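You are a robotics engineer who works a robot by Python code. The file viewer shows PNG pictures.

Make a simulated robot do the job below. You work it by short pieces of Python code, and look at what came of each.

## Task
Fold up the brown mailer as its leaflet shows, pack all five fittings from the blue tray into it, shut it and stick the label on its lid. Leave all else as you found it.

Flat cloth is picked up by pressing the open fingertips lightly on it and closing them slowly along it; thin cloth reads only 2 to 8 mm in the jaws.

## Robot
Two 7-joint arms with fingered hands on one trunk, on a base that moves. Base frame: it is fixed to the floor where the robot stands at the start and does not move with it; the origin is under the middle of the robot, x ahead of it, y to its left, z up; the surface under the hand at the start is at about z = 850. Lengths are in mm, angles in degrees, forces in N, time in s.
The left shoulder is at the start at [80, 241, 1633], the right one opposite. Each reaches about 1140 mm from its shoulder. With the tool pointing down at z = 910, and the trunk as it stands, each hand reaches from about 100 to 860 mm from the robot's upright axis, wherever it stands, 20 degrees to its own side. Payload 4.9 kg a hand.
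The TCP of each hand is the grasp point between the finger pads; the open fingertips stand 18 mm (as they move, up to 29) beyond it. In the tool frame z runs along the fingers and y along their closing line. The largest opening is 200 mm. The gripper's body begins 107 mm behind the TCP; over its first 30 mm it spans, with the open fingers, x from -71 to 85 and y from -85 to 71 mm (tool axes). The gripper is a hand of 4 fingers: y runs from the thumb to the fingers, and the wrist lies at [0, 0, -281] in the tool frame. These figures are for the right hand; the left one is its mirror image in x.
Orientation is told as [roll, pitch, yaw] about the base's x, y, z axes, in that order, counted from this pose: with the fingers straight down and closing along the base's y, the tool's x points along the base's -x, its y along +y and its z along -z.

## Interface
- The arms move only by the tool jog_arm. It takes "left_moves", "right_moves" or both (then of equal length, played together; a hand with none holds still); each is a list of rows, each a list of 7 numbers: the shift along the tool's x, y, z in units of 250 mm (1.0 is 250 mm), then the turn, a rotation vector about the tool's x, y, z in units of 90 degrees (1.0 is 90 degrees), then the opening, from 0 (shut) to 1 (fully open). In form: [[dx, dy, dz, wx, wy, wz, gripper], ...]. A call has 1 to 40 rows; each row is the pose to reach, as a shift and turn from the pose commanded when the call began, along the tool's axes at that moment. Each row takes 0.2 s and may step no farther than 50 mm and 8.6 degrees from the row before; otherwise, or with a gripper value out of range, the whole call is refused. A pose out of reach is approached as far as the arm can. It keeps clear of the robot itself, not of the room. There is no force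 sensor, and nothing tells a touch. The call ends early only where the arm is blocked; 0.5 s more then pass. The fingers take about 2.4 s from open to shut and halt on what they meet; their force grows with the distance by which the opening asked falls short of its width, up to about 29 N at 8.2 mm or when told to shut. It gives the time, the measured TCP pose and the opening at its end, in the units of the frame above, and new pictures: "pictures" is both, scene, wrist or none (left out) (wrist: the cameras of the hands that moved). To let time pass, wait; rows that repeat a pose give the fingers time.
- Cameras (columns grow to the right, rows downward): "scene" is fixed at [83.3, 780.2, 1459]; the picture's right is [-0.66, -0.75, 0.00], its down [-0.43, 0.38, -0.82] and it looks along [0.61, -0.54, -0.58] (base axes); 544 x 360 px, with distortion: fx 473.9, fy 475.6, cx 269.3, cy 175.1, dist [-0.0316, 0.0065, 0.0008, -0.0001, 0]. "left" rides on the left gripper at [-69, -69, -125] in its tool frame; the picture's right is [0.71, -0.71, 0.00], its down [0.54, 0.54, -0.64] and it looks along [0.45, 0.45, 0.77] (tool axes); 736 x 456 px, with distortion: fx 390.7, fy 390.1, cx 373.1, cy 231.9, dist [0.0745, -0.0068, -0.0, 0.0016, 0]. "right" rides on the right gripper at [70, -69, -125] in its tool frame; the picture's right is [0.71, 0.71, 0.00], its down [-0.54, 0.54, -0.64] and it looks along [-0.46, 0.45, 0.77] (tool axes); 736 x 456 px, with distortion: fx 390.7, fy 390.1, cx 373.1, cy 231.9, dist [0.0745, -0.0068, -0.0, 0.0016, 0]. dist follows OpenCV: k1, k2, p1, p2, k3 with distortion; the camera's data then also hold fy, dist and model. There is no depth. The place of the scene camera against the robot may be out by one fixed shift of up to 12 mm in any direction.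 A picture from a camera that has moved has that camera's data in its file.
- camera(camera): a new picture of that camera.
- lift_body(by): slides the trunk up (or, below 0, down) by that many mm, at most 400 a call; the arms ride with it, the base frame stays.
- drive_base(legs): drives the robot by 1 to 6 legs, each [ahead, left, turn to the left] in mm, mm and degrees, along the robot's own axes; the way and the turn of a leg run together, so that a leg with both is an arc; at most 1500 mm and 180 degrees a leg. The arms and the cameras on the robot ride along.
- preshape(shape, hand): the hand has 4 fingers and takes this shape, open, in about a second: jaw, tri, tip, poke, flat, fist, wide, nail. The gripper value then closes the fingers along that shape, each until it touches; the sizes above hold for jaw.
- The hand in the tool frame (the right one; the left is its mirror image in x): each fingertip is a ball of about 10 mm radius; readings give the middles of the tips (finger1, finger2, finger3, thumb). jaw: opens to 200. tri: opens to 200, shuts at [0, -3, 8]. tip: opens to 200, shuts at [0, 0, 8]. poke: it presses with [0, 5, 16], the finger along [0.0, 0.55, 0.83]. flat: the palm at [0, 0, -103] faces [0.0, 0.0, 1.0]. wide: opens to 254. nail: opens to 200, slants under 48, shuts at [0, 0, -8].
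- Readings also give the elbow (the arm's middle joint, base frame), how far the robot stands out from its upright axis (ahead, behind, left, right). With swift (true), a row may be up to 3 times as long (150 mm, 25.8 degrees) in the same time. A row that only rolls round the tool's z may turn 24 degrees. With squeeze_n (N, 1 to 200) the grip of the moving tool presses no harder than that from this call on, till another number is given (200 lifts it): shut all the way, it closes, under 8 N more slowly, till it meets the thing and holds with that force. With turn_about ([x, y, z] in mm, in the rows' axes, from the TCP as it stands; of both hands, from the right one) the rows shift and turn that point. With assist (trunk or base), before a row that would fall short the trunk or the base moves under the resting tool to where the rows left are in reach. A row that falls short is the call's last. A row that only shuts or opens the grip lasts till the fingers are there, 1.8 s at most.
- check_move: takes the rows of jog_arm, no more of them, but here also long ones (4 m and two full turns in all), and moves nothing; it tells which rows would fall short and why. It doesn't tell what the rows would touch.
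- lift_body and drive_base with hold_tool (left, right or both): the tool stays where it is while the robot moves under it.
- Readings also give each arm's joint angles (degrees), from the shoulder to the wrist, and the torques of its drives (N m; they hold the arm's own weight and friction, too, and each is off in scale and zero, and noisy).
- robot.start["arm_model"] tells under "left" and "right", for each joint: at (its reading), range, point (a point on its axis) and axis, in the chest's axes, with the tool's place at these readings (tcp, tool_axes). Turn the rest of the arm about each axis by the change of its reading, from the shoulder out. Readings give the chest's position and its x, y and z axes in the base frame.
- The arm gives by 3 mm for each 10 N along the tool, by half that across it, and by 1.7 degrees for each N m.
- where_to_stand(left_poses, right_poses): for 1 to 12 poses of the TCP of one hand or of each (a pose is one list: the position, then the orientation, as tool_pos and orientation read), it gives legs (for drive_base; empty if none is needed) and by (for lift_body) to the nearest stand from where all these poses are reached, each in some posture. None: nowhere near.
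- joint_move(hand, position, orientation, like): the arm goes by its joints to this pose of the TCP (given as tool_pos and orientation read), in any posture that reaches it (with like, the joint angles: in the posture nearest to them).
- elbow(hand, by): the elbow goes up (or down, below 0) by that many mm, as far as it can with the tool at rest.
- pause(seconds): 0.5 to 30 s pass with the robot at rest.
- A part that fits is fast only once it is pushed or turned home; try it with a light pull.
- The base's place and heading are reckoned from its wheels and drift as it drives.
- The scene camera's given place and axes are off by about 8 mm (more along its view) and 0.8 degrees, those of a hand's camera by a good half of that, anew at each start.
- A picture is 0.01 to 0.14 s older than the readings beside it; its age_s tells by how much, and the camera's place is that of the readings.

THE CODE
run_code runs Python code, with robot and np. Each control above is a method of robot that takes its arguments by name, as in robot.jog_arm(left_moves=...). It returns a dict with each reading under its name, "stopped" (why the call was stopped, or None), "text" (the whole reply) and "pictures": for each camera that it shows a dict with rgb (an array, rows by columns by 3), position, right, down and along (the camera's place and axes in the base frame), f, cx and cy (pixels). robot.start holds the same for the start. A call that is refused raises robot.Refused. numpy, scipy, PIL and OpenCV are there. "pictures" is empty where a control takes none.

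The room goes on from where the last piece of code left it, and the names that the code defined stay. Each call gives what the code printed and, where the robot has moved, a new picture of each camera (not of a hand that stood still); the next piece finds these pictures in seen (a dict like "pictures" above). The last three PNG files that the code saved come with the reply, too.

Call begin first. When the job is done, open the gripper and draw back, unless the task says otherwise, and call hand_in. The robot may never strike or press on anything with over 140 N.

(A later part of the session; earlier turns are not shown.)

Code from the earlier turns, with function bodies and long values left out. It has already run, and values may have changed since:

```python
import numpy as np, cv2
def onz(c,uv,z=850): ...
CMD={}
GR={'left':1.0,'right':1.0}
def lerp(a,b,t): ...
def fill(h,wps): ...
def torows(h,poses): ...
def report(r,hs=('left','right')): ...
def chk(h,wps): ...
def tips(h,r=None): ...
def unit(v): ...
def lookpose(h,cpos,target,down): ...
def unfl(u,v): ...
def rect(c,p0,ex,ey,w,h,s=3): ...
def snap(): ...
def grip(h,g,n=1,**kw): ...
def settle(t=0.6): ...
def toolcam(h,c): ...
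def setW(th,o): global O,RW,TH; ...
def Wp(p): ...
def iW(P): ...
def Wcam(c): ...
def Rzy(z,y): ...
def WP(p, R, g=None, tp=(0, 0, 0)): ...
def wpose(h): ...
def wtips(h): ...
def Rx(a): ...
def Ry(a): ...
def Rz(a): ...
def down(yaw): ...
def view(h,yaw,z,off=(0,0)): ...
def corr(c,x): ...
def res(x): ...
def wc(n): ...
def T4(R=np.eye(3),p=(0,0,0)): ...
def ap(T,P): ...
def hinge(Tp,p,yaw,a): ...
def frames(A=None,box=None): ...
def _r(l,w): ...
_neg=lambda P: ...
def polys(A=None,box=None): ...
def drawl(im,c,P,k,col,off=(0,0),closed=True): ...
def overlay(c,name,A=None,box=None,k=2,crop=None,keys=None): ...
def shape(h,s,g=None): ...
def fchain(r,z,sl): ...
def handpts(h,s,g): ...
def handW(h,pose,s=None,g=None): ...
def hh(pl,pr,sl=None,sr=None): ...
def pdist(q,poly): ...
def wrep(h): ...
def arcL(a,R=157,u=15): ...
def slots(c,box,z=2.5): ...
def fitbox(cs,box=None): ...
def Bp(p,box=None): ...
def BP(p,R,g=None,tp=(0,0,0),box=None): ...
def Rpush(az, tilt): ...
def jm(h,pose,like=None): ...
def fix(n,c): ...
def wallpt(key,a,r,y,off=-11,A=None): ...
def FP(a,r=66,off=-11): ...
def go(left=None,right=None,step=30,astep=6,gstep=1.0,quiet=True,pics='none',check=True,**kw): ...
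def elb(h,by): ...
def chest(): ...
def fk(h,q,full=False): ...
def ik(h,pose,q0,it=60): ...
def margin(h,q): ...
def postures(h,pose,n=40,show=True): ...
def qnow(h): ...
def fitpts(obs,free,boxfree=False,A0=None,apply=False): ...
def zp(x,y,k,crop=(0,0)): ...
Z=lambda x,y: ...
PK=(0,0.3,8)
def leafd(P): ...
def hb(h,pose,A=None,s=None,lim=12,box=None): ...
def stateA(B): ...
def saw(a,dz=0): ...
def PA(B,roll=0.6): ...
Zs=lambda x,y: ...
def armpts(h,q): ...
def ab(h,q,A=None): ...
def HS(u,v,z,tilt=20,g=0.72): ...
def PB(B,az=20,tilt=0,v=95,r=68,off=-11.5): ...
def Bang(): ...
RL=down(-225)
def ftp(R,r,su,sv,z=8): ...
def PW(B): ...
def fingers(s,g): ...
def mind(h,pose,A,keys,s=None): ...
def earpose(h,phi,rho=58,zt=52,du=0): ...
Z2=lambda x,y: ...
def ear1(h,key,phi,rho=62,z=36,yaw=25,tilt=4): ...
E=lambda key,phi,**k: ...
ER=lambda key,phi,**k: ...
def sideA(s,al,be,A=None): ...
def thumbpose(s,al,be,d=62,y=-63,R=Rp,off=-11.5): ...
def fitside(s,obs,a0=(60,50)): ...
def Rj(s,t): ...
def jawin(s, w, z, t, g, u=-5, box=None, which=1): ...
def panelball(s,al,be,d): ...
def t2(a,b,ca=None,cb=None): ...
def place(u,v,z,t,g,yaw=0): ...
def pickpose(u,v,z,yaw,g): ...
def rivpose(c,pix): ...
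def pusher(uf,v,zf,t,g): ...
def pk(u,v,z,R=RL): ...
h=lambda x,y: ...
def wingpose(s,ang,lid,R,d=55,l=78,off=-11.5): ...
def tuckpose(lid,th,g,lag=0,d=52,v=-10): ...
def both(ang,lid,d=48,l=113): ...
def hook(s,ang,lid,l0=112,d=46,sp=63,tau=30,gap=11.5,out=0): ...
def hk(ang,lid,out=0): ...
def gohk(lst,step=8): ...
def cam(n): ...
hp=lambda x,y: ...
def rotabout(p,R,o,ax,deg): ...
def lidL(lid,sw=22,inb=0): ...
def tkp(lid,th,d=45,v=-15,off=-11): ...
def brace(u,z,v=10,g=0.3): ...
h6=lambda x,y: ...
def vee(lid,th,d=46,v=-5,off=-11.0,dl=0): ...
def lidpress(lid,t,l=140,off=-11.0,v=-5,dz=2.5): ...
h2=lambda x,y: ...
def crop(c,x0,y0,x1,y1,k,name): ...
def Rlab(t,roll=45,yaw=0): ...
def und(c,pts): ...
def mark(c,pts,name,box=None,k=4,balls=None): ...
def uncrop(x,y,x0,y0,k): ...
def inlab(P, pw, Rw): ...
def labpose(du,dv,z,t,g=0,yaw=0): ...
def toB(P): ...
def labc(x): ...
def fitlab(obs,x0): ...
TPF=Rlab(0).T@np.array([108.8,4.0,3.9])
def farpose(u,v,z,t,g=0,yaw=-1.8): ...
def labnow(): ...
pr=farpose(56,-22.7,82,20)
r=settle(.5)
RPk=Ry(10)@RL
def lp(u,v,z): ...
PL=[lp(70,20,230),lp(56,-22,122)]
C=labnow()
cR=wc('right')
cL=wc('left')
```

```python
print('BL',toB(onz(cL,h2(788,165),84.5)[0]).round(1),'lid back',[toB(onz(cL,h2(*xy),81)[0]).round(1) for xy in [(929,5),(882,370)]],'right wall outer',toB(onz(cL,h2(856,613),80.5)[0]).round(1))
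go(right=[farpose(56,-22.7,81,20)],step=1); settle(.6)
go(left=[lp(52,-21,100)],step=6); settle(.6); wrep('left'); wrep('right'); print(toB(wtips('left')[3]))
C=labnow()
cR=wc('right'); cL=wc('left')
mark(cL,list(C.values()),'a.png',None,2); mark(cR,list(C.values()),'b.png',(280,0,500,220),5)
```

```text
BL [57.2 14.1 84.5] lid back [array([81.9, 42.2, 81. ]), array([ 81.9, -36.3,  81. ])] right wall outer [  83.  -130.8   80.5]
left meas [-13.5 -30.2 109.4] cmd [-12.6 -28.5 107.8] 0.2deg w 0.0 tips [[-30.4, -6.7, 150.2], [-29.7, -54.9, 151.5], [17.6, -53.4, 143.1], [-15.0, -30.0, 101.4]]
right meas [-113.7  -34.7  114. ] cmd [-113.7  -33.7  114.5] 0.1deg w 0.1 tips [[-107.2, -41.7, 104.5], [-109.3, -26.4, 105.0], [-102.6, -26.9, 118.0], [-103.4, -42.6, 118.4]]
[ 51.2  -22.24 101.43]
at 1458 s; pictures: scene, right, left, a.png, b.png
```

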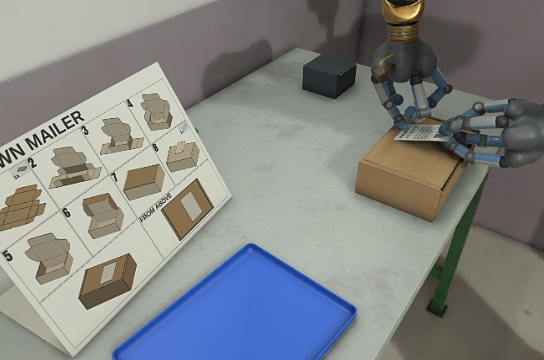

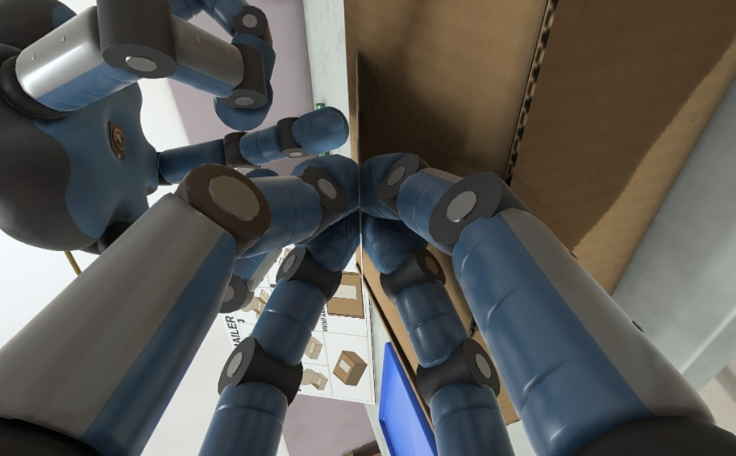

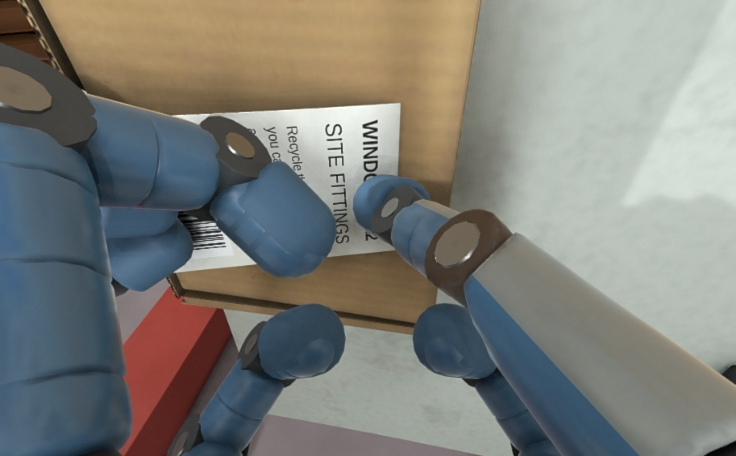

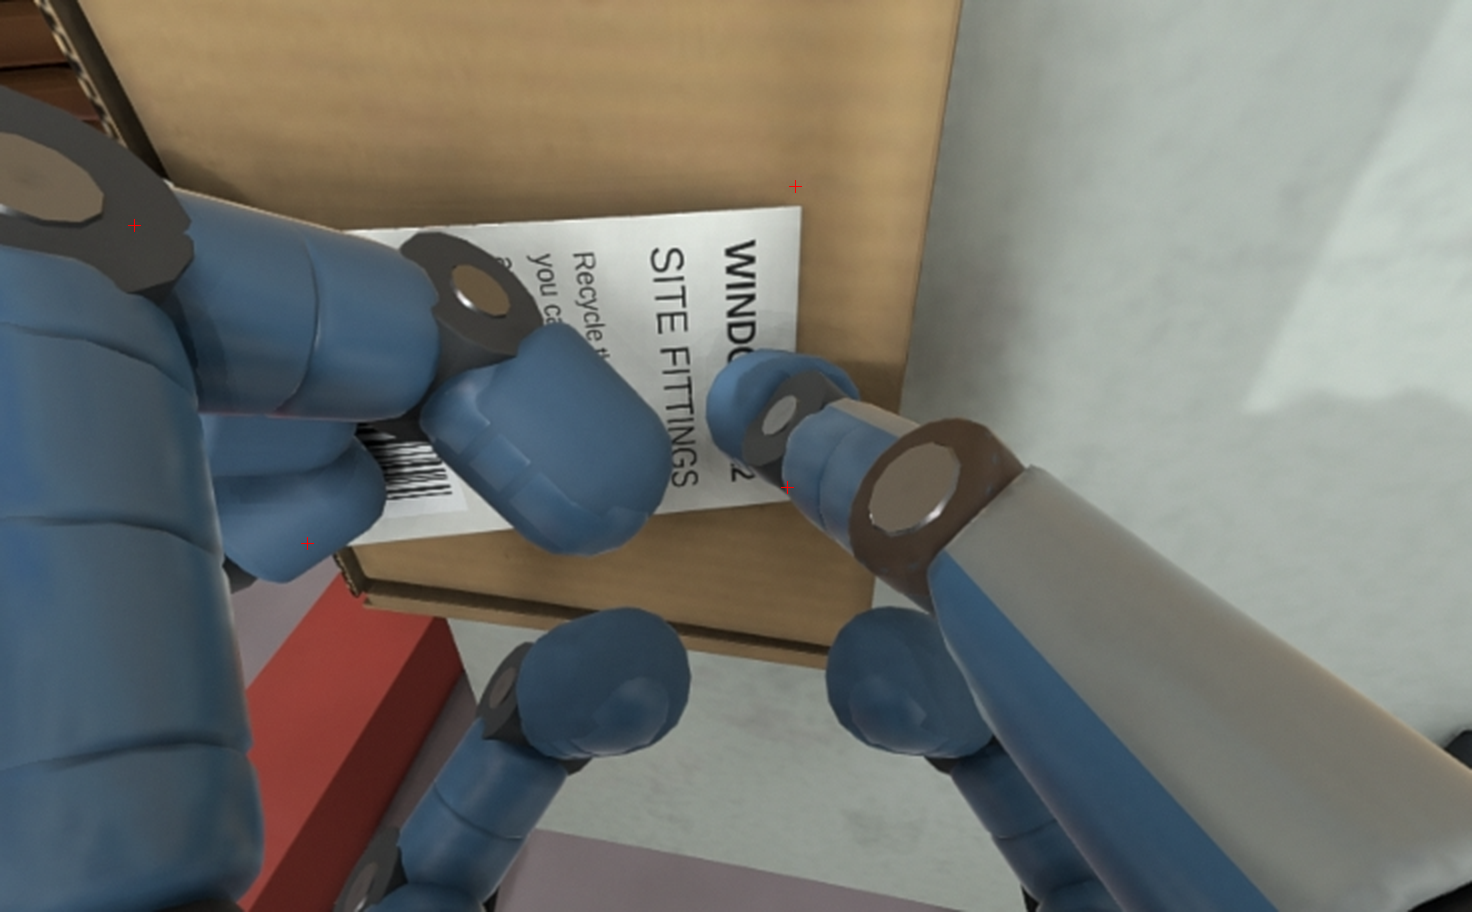

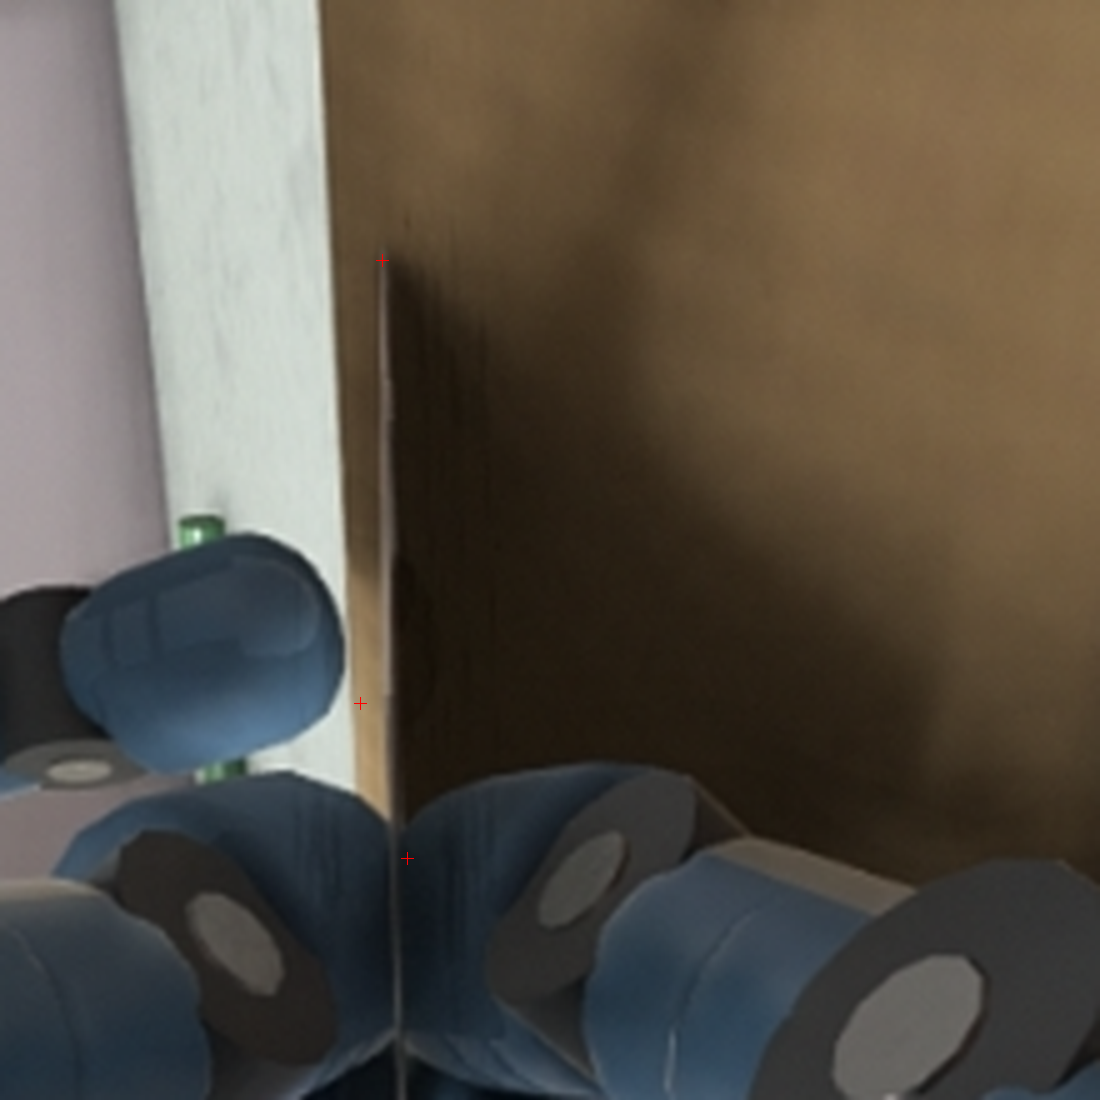

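```python
print('BL',toB(onz(cL,h2(801,206),81.3)[0]).round(1),'lid back',[toB(onz(cL,h2(*xy),81)[0]).round(1) for xy in [(961,5),(904,390)]],'right wall outer',toB(onz(cL,h2(825,669),80.5)[0]).round(1),toB(onz(cL,h2(366,608),80.5)[0]).round(1))
go(left=[lp(52,-21,95)],step=1.5); r=settle(.6); wrep('left'); print(r['left_fingertips'][3], r['left_joint torques'])
c1=wc('right'); mark(c1,None,'a.png',(310,90,390,170),10)
go(left=[lp(52,-21,93)],step=1); r=settle(.6); wrep('left'); print(r['left_fingertips'][3], r['left_joint torques'])
c1=wc('right'); mark(c1,None,'b.png',(310,90,390,170),10)
```

```text
BL [57.1 12.3 81.3] lid back [array([81.2, 45.3, 81. ]), array([ 81.5, -28. ,  81. ])] right wall outer [  69.5 -134.    80.5] [ -84.  -134.    80.5]
left meas [-12.7 -27.7 103.9] cmd [-12.6 -28.5 102.8] 0.1deg w 0.0 tips [[-29.6, -4.1, 144.7], [-28.9, -52.3, 146.0], [18.4, -50.9, 137.7], [-14.1, -27.6, 95.9]]
[-0.1, -0.1, 8.1] [-3.1, 36.63, 12.6, -0.77, 0.53, -0.17, -0.05]
left meas [-11.7 -29.9 102.5] cmd [-12.6 -28.5 100.8] 0.2deg w 0.0 tips [[-28.6, -6.4, 143.3], [-27.8, -54.6, 144.7], [19.4, -53.1, 136.2], [-13.2, -29.8, 94.5]]
[-0.1, -0.1, 8.1] [-1.78, 36.46, 12.96, -0.15, 0.5, -0.34, -0.1]
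at 1461 s; pictures: scene, left, a.png, b.png
```

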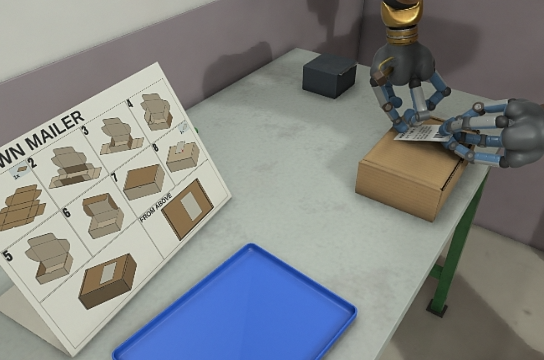

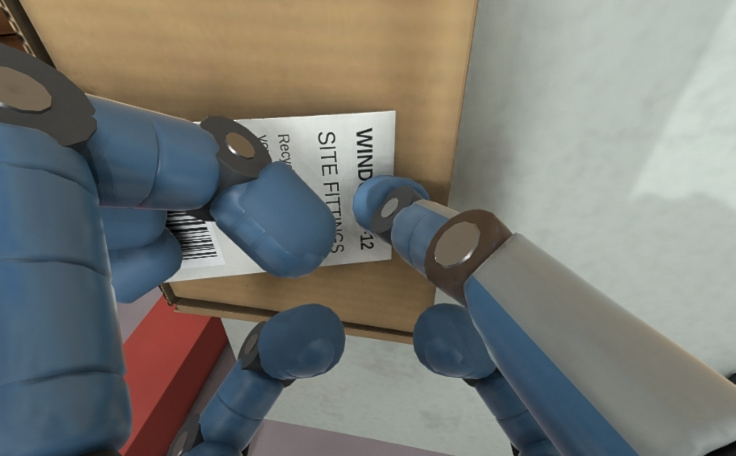

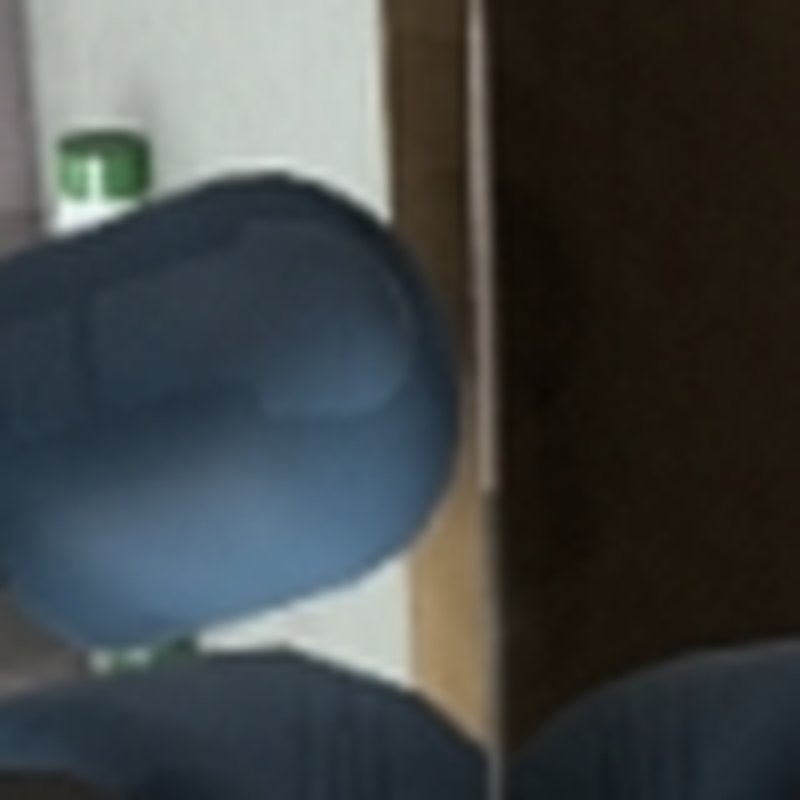

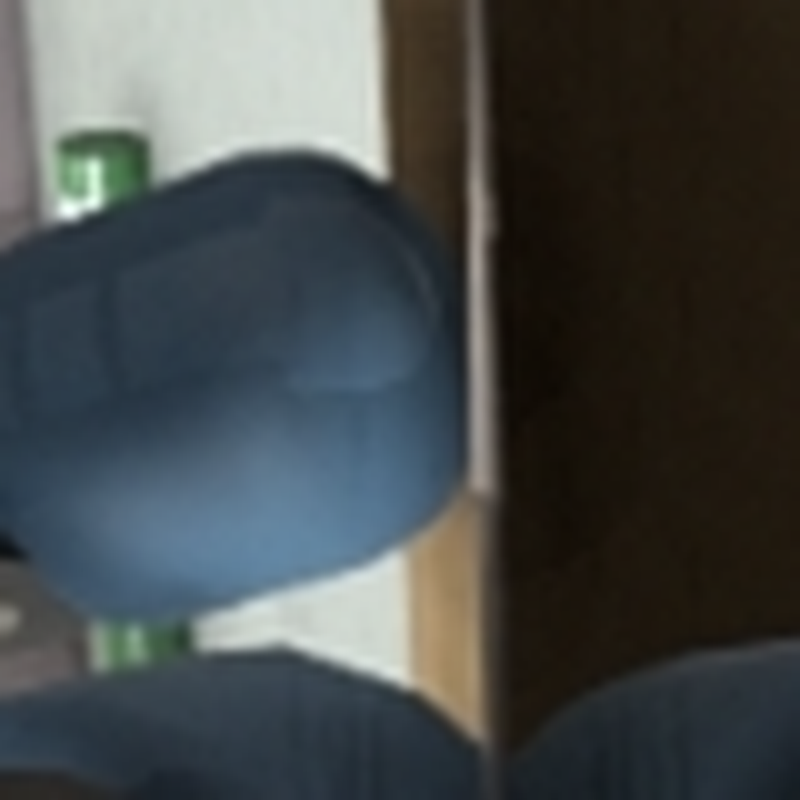

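```python
go(left=[lp(52,-21,91.8)],step=1); settle(.5)
go(right=[farpose(56,-22.7,82,20,0)],step=1)
go(right=[farpose(56,-22.7,84,20,0.07)],step=1); r=settle(1.0); wrep('right'); wrep('left')
cR=wc('right'); cL=wc('left')
mark(cL,None,'a.png',None,2); mark(cR,None,'b.png',(280,0,560,320),3)
```

```text
right meas [-113.4  -33.9  117.5] cmd [-113.7  -33.7  117.5] 0.1deg w 14.7 tips [[-110.2, -45.8, 103.6], [-109.0, -22.7, 104.0], [-101.5, -22.1, 126.5], [-101.5, -46.2, 126.4]]
left meas [-12.7 -28.3 100.9] cmd [-12.6 -28.5  99.6] 0.2deg w 0.0 tips [[-29.6, -4.7, 141.7], [-28.9, -52.9, 143.1], [18.4, -51.5, 134.7], [-13.4, -27.3, 93.9]]
at 1466 s; pictures: scene, right, a.png, b.png
```

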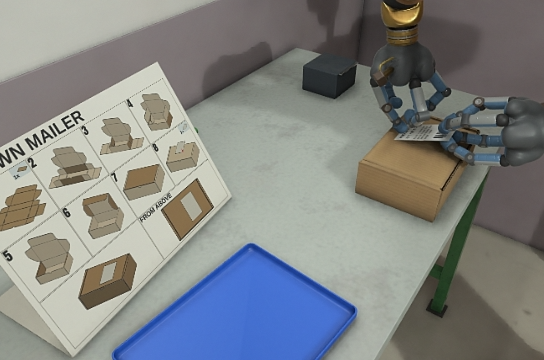

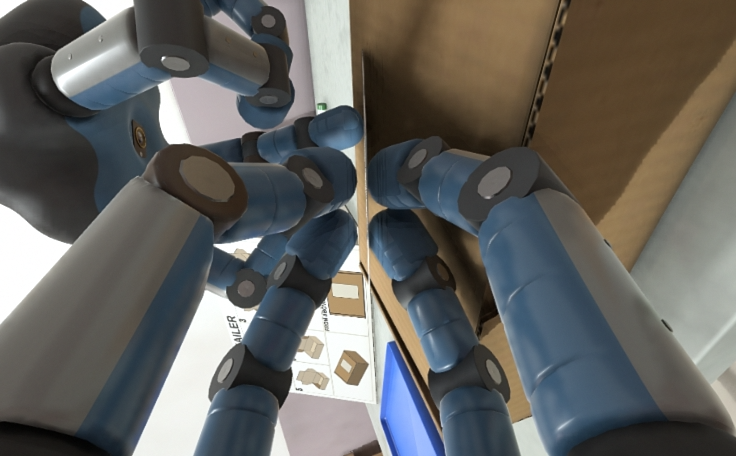

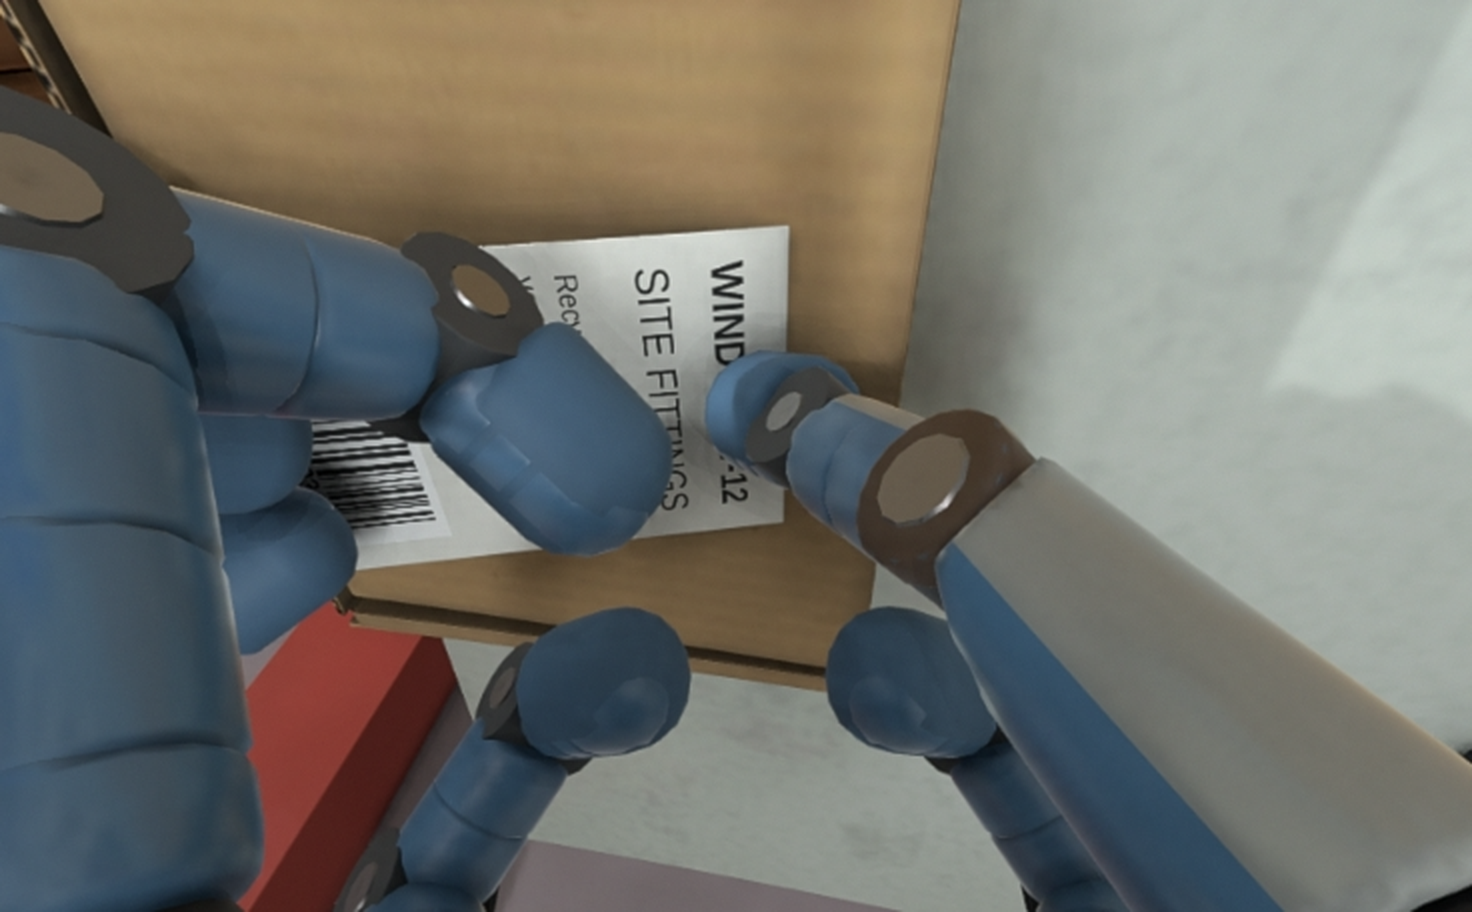

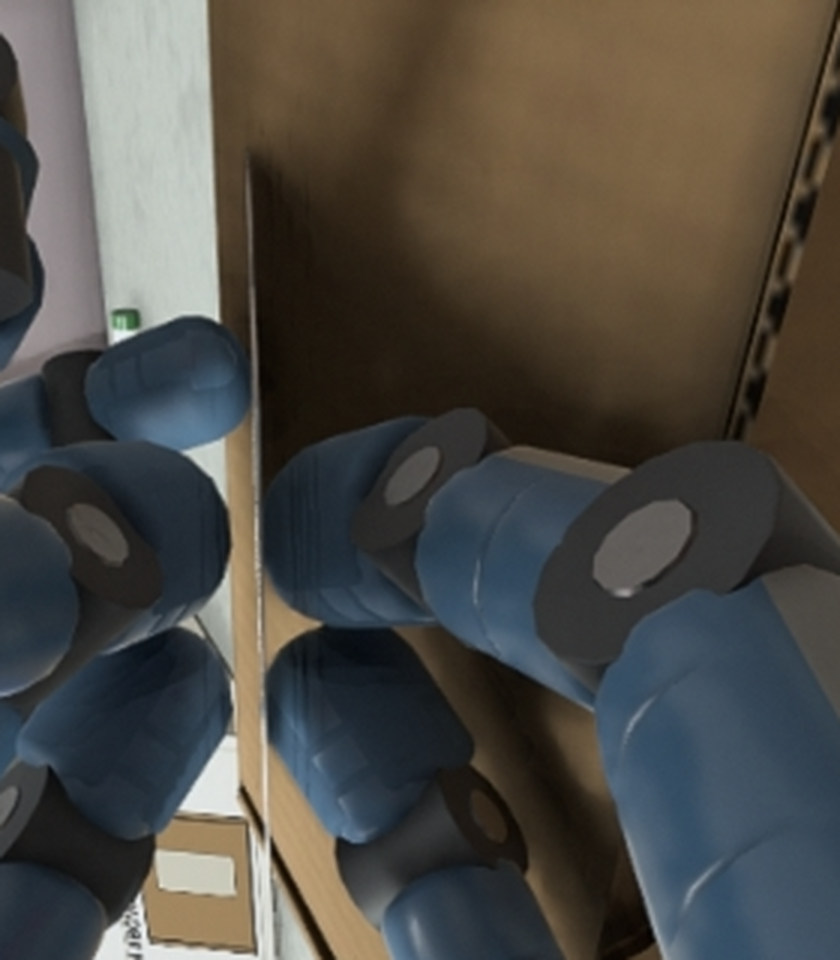

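```python
def labchk(c):
    return toB(onz(c,h2(789,226),81.3)[0]).round(1)
cL0=cL
go(right=[farpose(46,-22.7,84.5,20,0.07)],step=1.5); r=settle(.6); wrep('right')
cR=wc('right'); cL=wc('left')
mark(cL,None,'a.png',None,2); mark(cR,None,'b.png',(280,0,560,320),3)
```

```text
right meas [-123.4  -35.3  119. ] cmd [-123.7  -34.   118. ] 0.1deg w 14.7 tips [[-120.3, -47.2, 105.1], [-119.1, -24.1, 105.5], [-111.5, -23.5, 128.0], [-111.5, -47.6, 127.9]]
at 1469 s; pictures: scene, right, a.png, b.png
```

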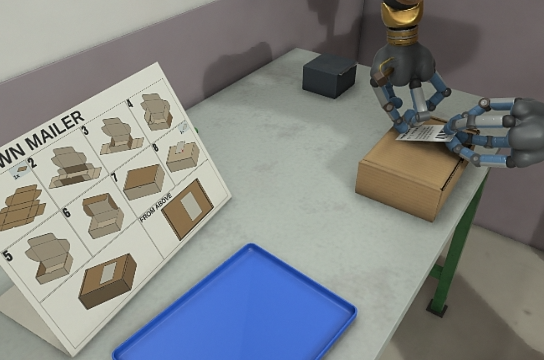

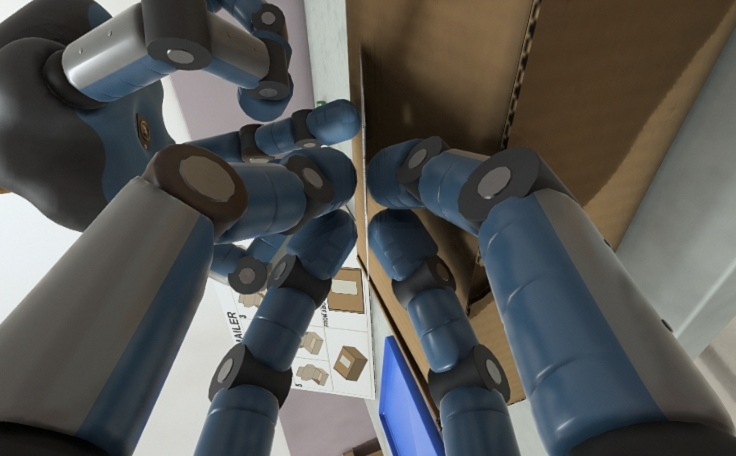

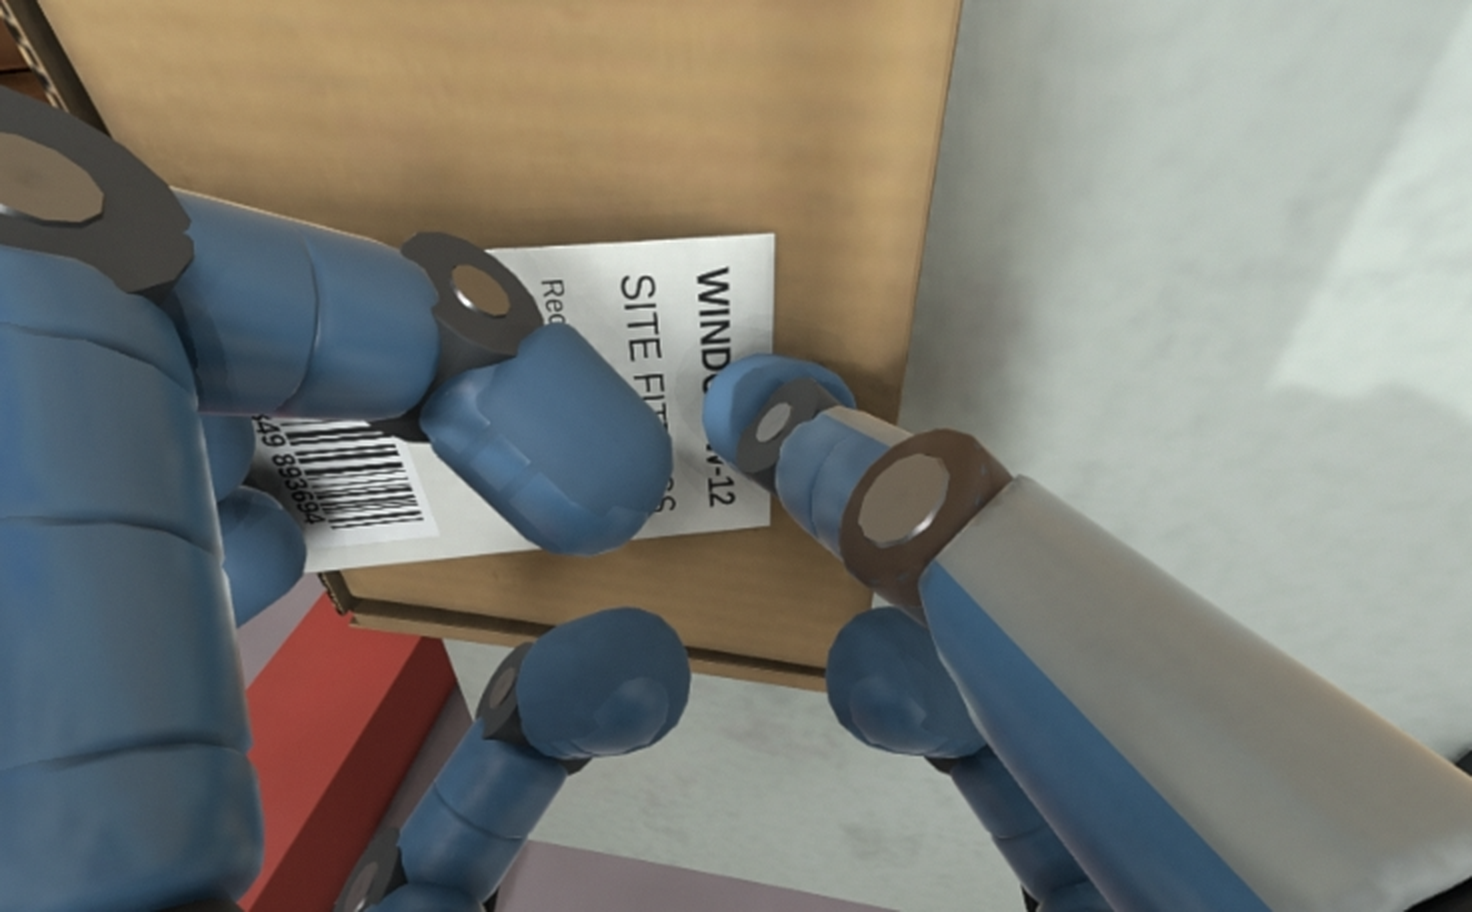

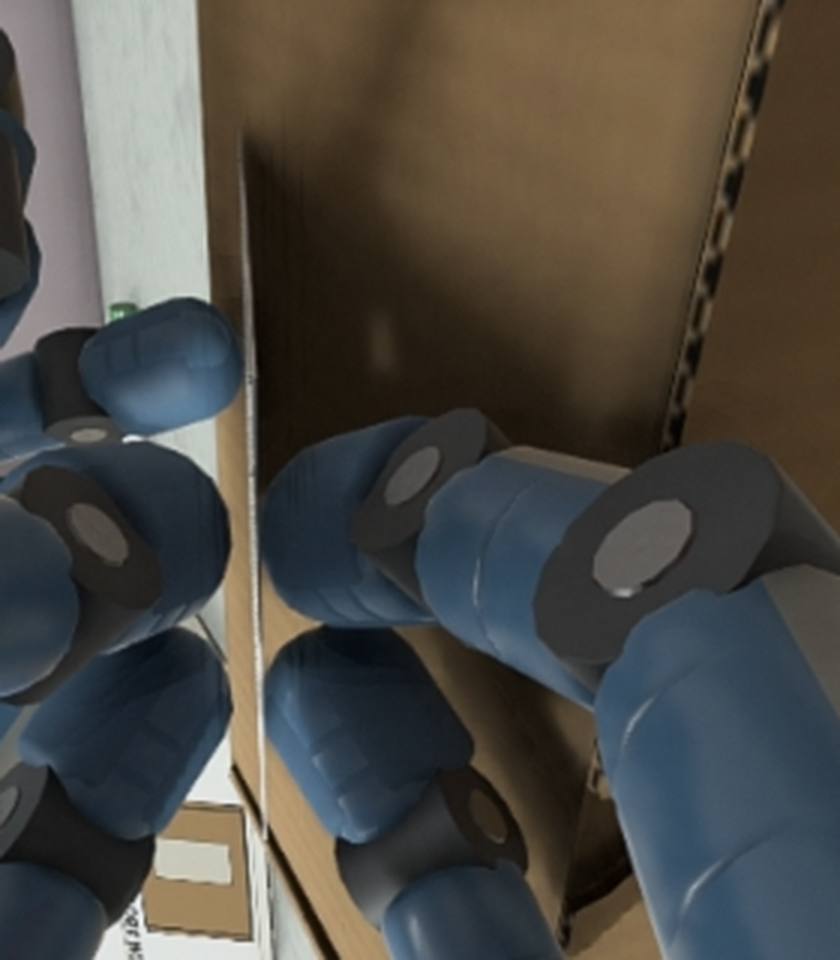

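```python
print('before',toB(onz(cL0,h2(789,226),81.3)[0]).round(1),'now',toB(onz(cL,h2(774,233),81.3)[0]).round(1)); wrep('left')
go(left=[lp(52,-21,91),lp(55.5,-20,91)],step=1); r=settle(.6); wrep('left'); print(r['left_fingertips'][3])
cR=wc('right'); cL=wc('left')
mark(cL,None,'a.png',None,2); mark(cR,None,'b.png',(280,0,560,320),3)
```

```text
before [55.1 13.7 81.3] now [52.5 12.4 81.3]
left meas [-12.7 -28.3 100.5] cmd [-12.6 -28.5  99.6] 0.3deg w 0.0 tips [[-29.6, -4.8, 141.3], [-28.9, -53.0, 142.6], [18.4, -51.6, 134.2], [-15.8, -30.2, 94.1]]
left meas [ -9.9 -27.5 100.8] cmd [ -9.1 -27.4  98.8] 0.1deg w 0.0 tips [[-26.8, -4.0, 141.6], [-26.0, -52.2, 142.9], [21.3, -50.7, 134.5], [-10.5, -27.7, 92.9]]
[0.7, -0.4, 7.9]
at 1471 s; pictures: scene, a.png, b.png
```

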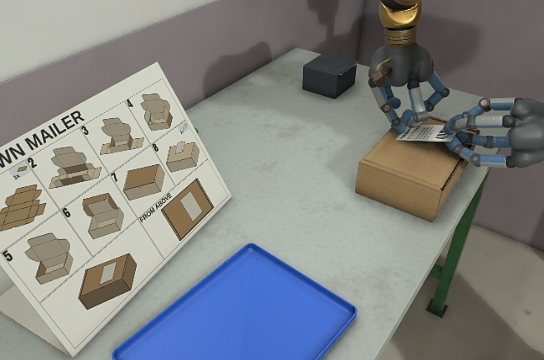

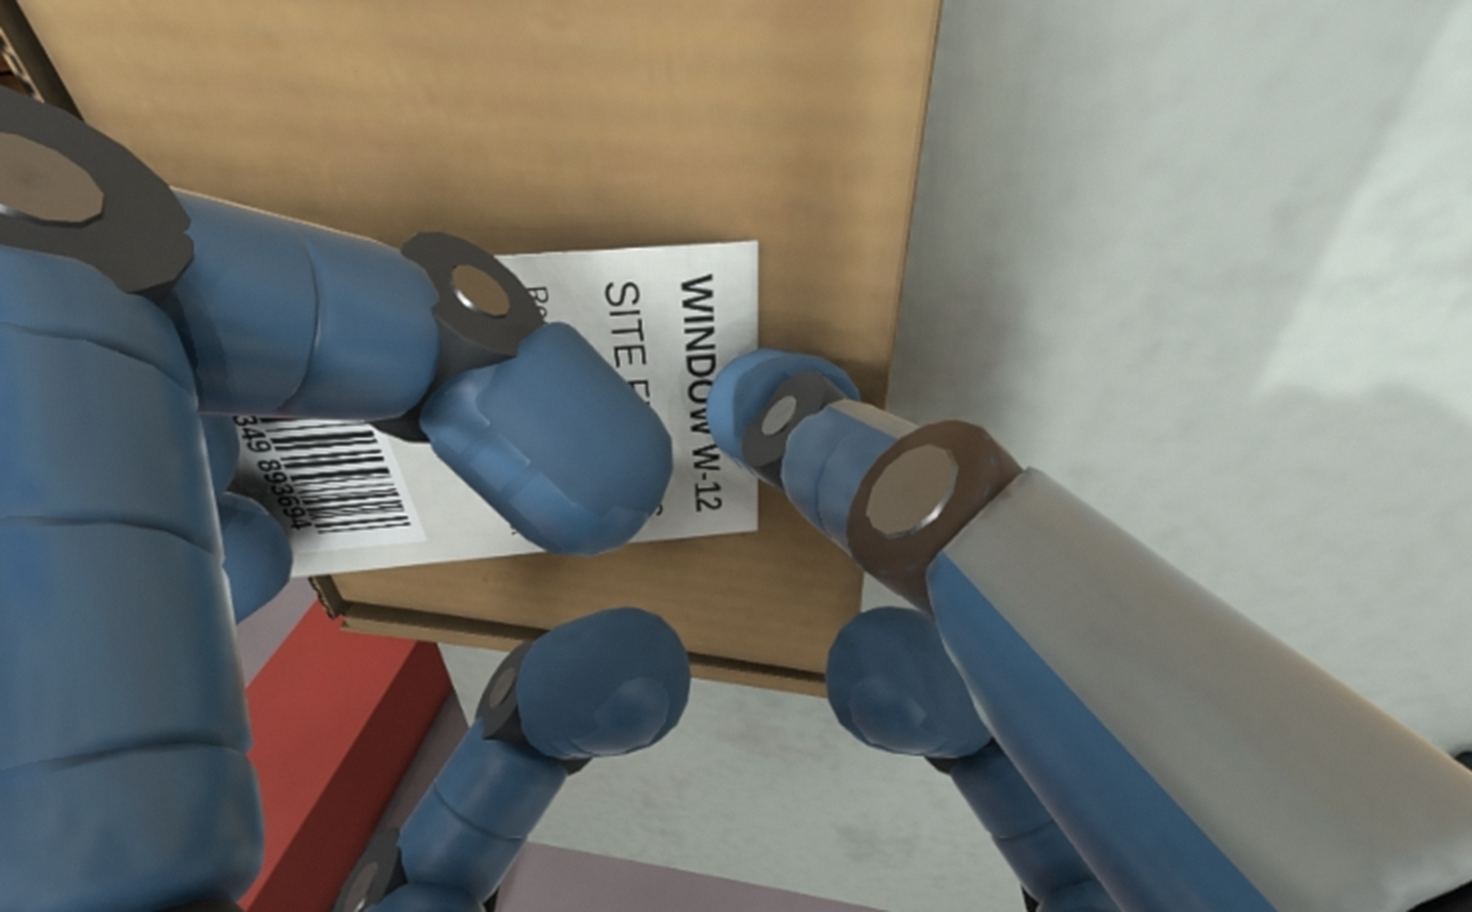

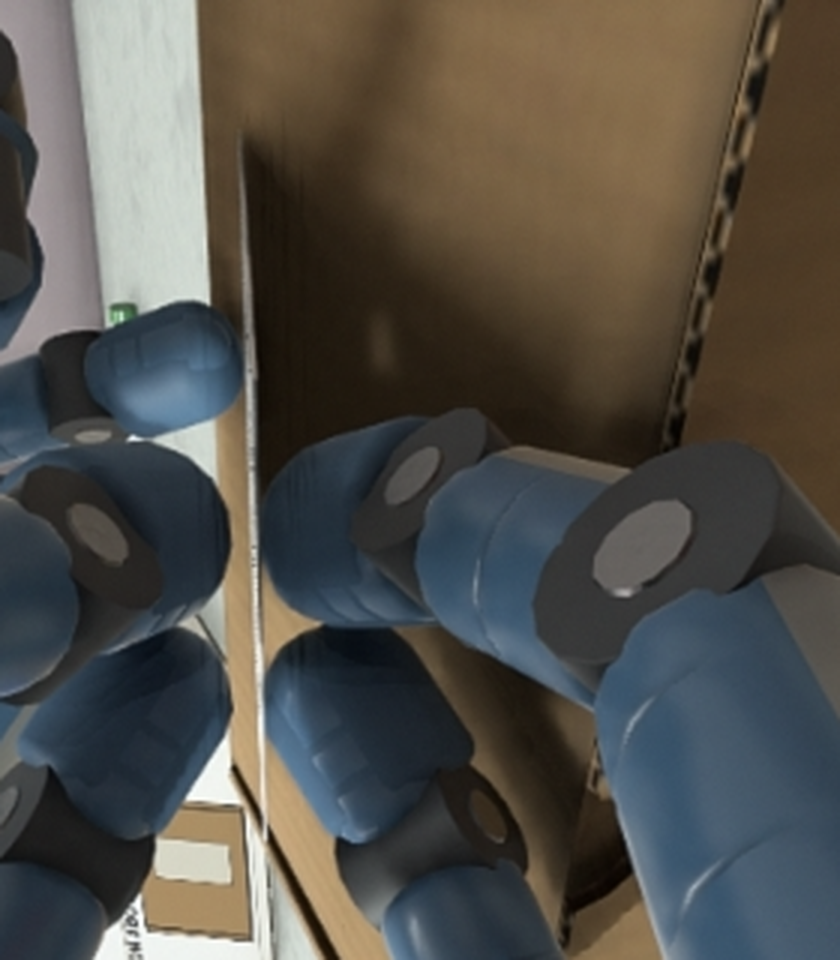

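```python
go(left=[lp(55.5,-20,104)],step=3)
go(right=[farpose(46,-22.7,83,20,0.07)],step=1)
grip('right',0,n=3,squeeze_n=7); settle(.6)
go(right=[farpose(46,-22.7,86.5,20,0),farpose(52.5,-21,86.5,20,0)],step=1.5); r=settle(.7); wrep('right')
cR=wc('right'); cL=wc('left')
mark(cL,None,'a.png',None,2); mark(cR,None,'b.png',(280,0,560,320),3)
```

```text
right meas [-118.6  -32.3  120.4] cmd [-117.3  -32.1  120. ] 0.1deg w 3.0 tips [[-113.7, -40.3, 109.3], [-113.2, -24.0, 110.3], [-108.0, -24.7, 125.1], [-108.3, -40.3, 124.2]]
at 1478 s; pictures: scene, right, left, a.png, b.png
```

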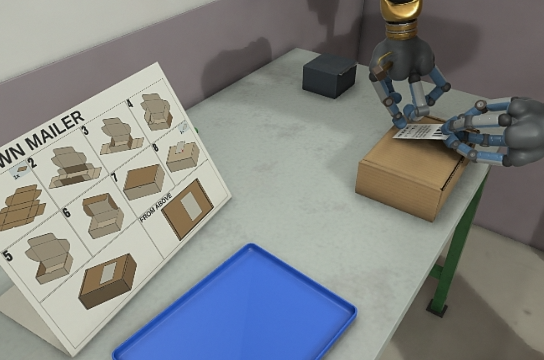

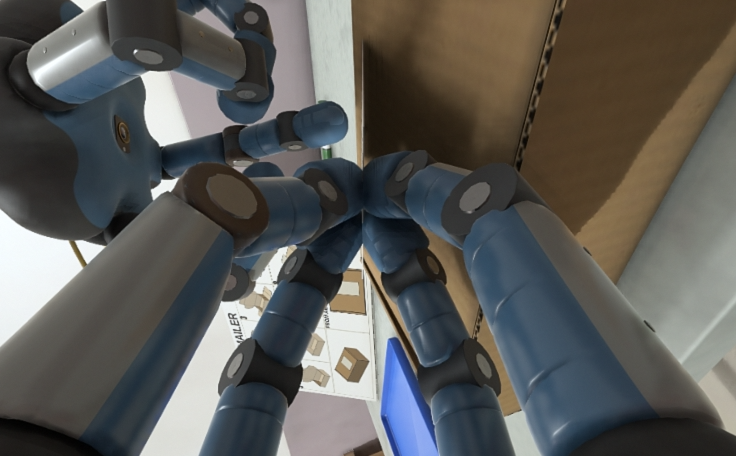

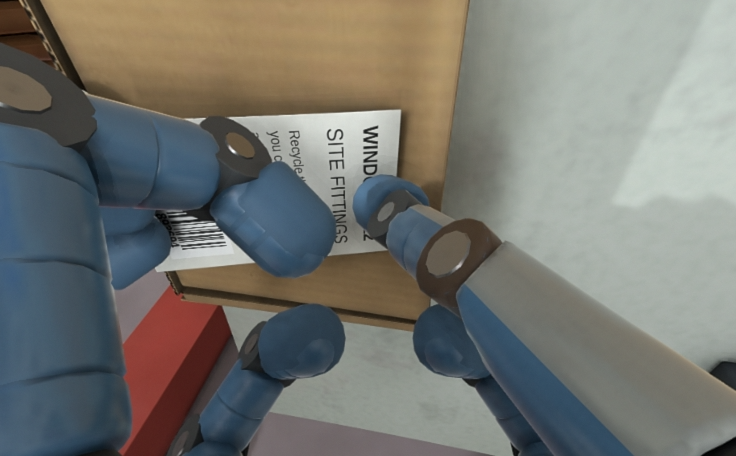

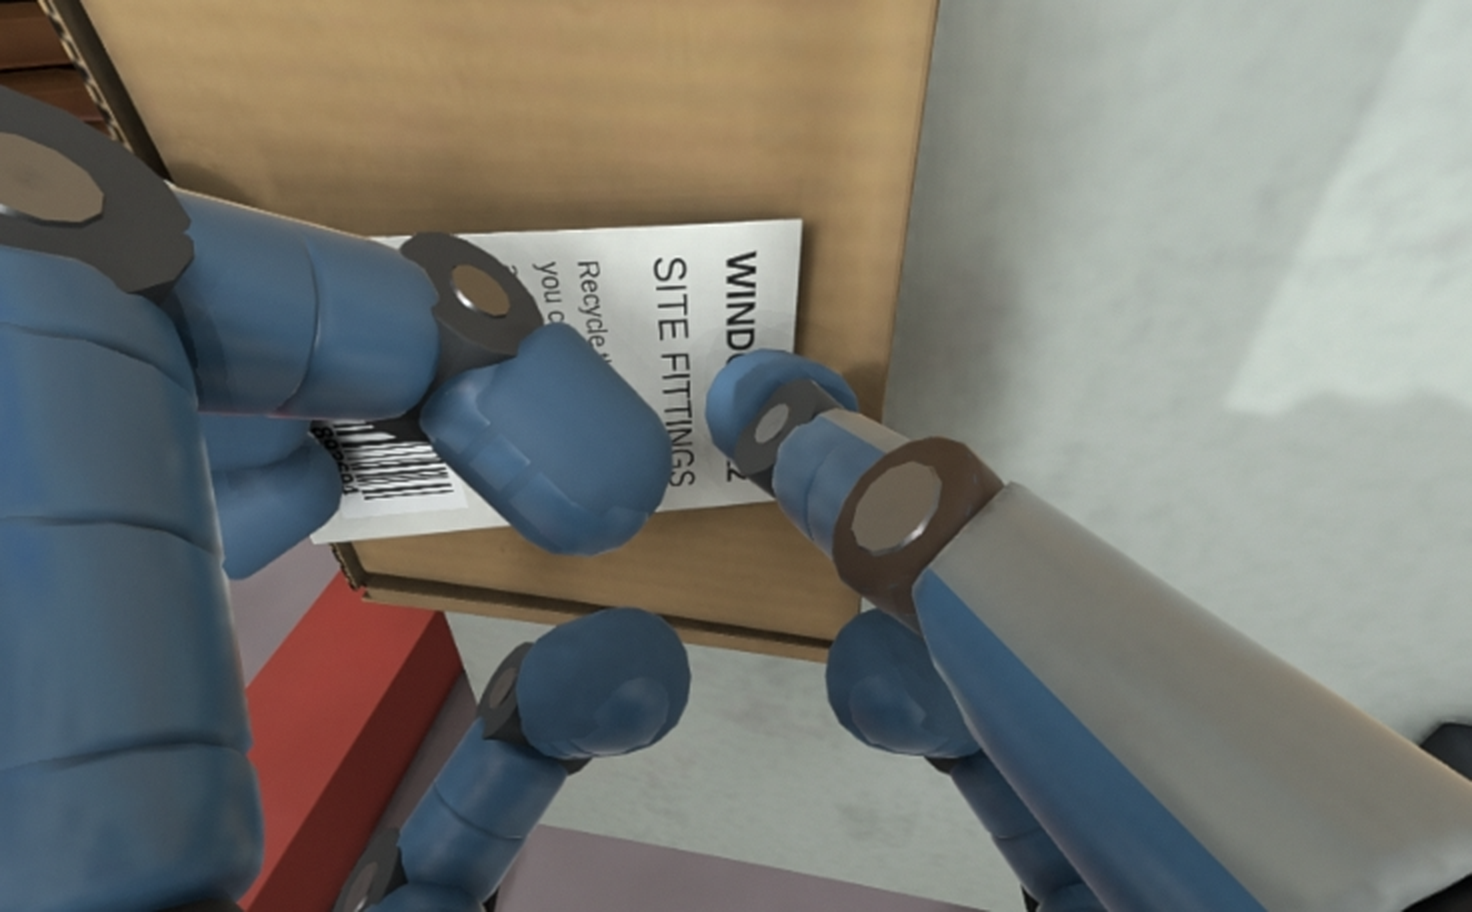

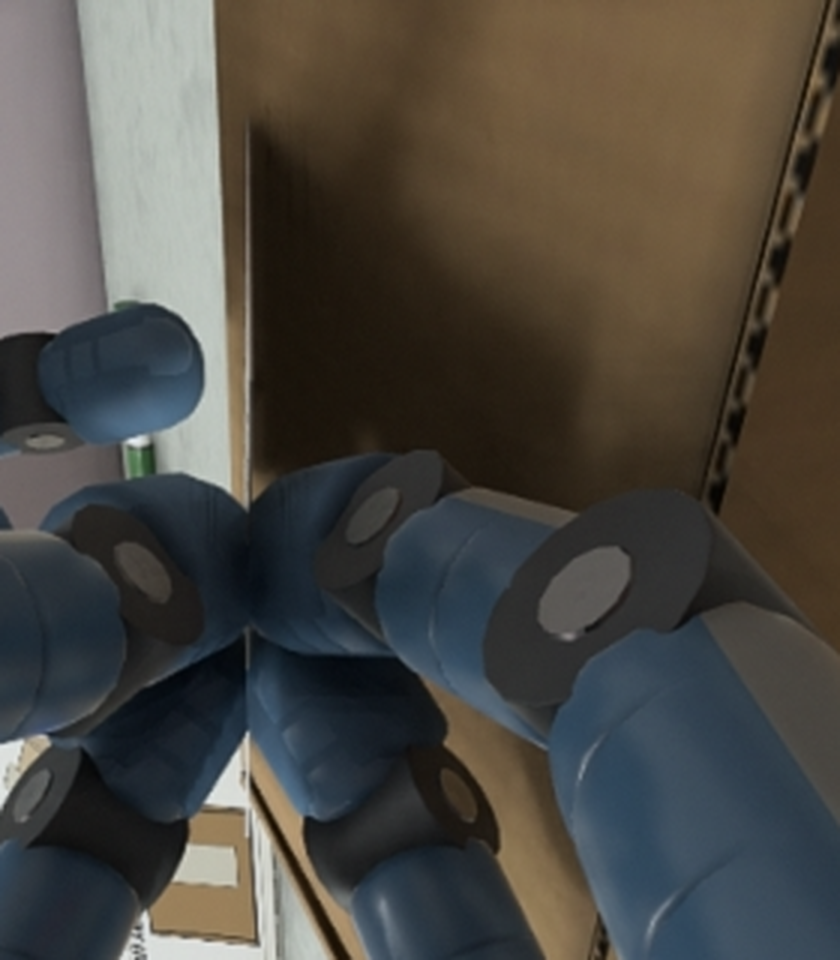

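```python
print('BL',toB(onz(cL,h2(802,219),82.5)[0]).round(1),'far edge pt',toB(onz(cL,h2(795,348),82.5)[0]).round(1),'right edge', toB(onz(cL,h2(770,502),85)[0]).round(1),'FR',toB(onz(cL,h2(312,543),118.5)[0]).round(1))
print('lid back',[toB(onz(cL,h2(*xy),81)[0]).round(1) for xy in [(937,5),(884,410)]],'right wall outer',toB(onz(cL,h2(825,662),80.5)[0]).round(1),toB(onz(cL,h2(364,600),80.5)[0]).round(1)); wrep('left')
```

```text
BL [60.6 11.3 82.5] far edge pt [ 60.3 -18.   82.5] right edge [ 55.5 -62.7  85. ] FR [-49.1 -60.7 118.5]
lid back [array([81. , 47.1, 81. ]), array([ 81.4, -33.6,  81. ])] right wall outer [  73.  -132.1   80.5] [ -82.1 -131.    80.5]
left meas [-10.1 -27.4 113.4] cmd [ -9.1 -27.4 111.8] 0.1deg w 0.0 tips [[-27.0, -4.0, 154.2], [-26.2, -52.2, 155.5], [21.1, -50.6, 147.1], [-10.7, -27.6, 105.5]]
at 1478 s; pictures: none, as the robot has not moved
```

```python
go(right=[farpose(51.5,-19.7,82,20,0)],step=1.5); settle(.5)
go(left=[lp(52,-21,98)],step=3); go(left=[lp(52,-21,91.3)],step=1.2); r=settle(.6); wrep('left')
go(right=[farpose(51.5,-19.7,83.5,20,0.06)],step=1); settle(1.0); wrep('right')
c0=wc('left')
go(right=[farpose(44,-19.7,83.5,20,0.06)],step=2); settle(.5); wrep('right'); wrep('left')
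cR=wc('right'); cL=wc('left')
mark(c0,None,'c.png',None,2); mark(cL,None,'a.png',None,2); mark(cR,None,'b.png',(280,0,560,320),3)
```

```text
left meas [-12.  -28.3 103. ] cmd [-12.6 -28.5  99.1] 0.2deg w 0.0 tips [[-29.0, -4.9, 143.9], [-28.1, -53.1, 145.1], [19.1, -51.6, 136.7], [-12.6, -28.5, 95.1]]
right meas [-118.7  -30.1  116.4] cmd [-118.3  -30.9  117. ] 0.2deg w 10.1 tips [[-115.1, -41.0, 102.0], [-115.5, -19.4, 102.3], [-107.2, -18.3, 122.6], [-107.9, -39.8, 122.6]]
right meas [-125.1  -30.5  118.4] cmd [-125.8  -31.   117. ] 0.2deg w 10.0 tips [[-120.2, -41.3, 104.0], [-121.6, -19.4, 104.8], [-113.6, -18.6, 124.6], [-114.3, -40.1, 124.6]]
left meas [-13.2 -29.  103. ] cmd [-12.6 -28.5  99.1] 0.1deg w 0.0 tips [[-30.1, -5.5, 143.8], [-29.3, -53.8, 145.1], [18.0, -52.2, 136.7], [-14.9, -29.6, 95.5]]
at 1486 s; pictures: scene, right, left, c.png, a.png, b.png
```

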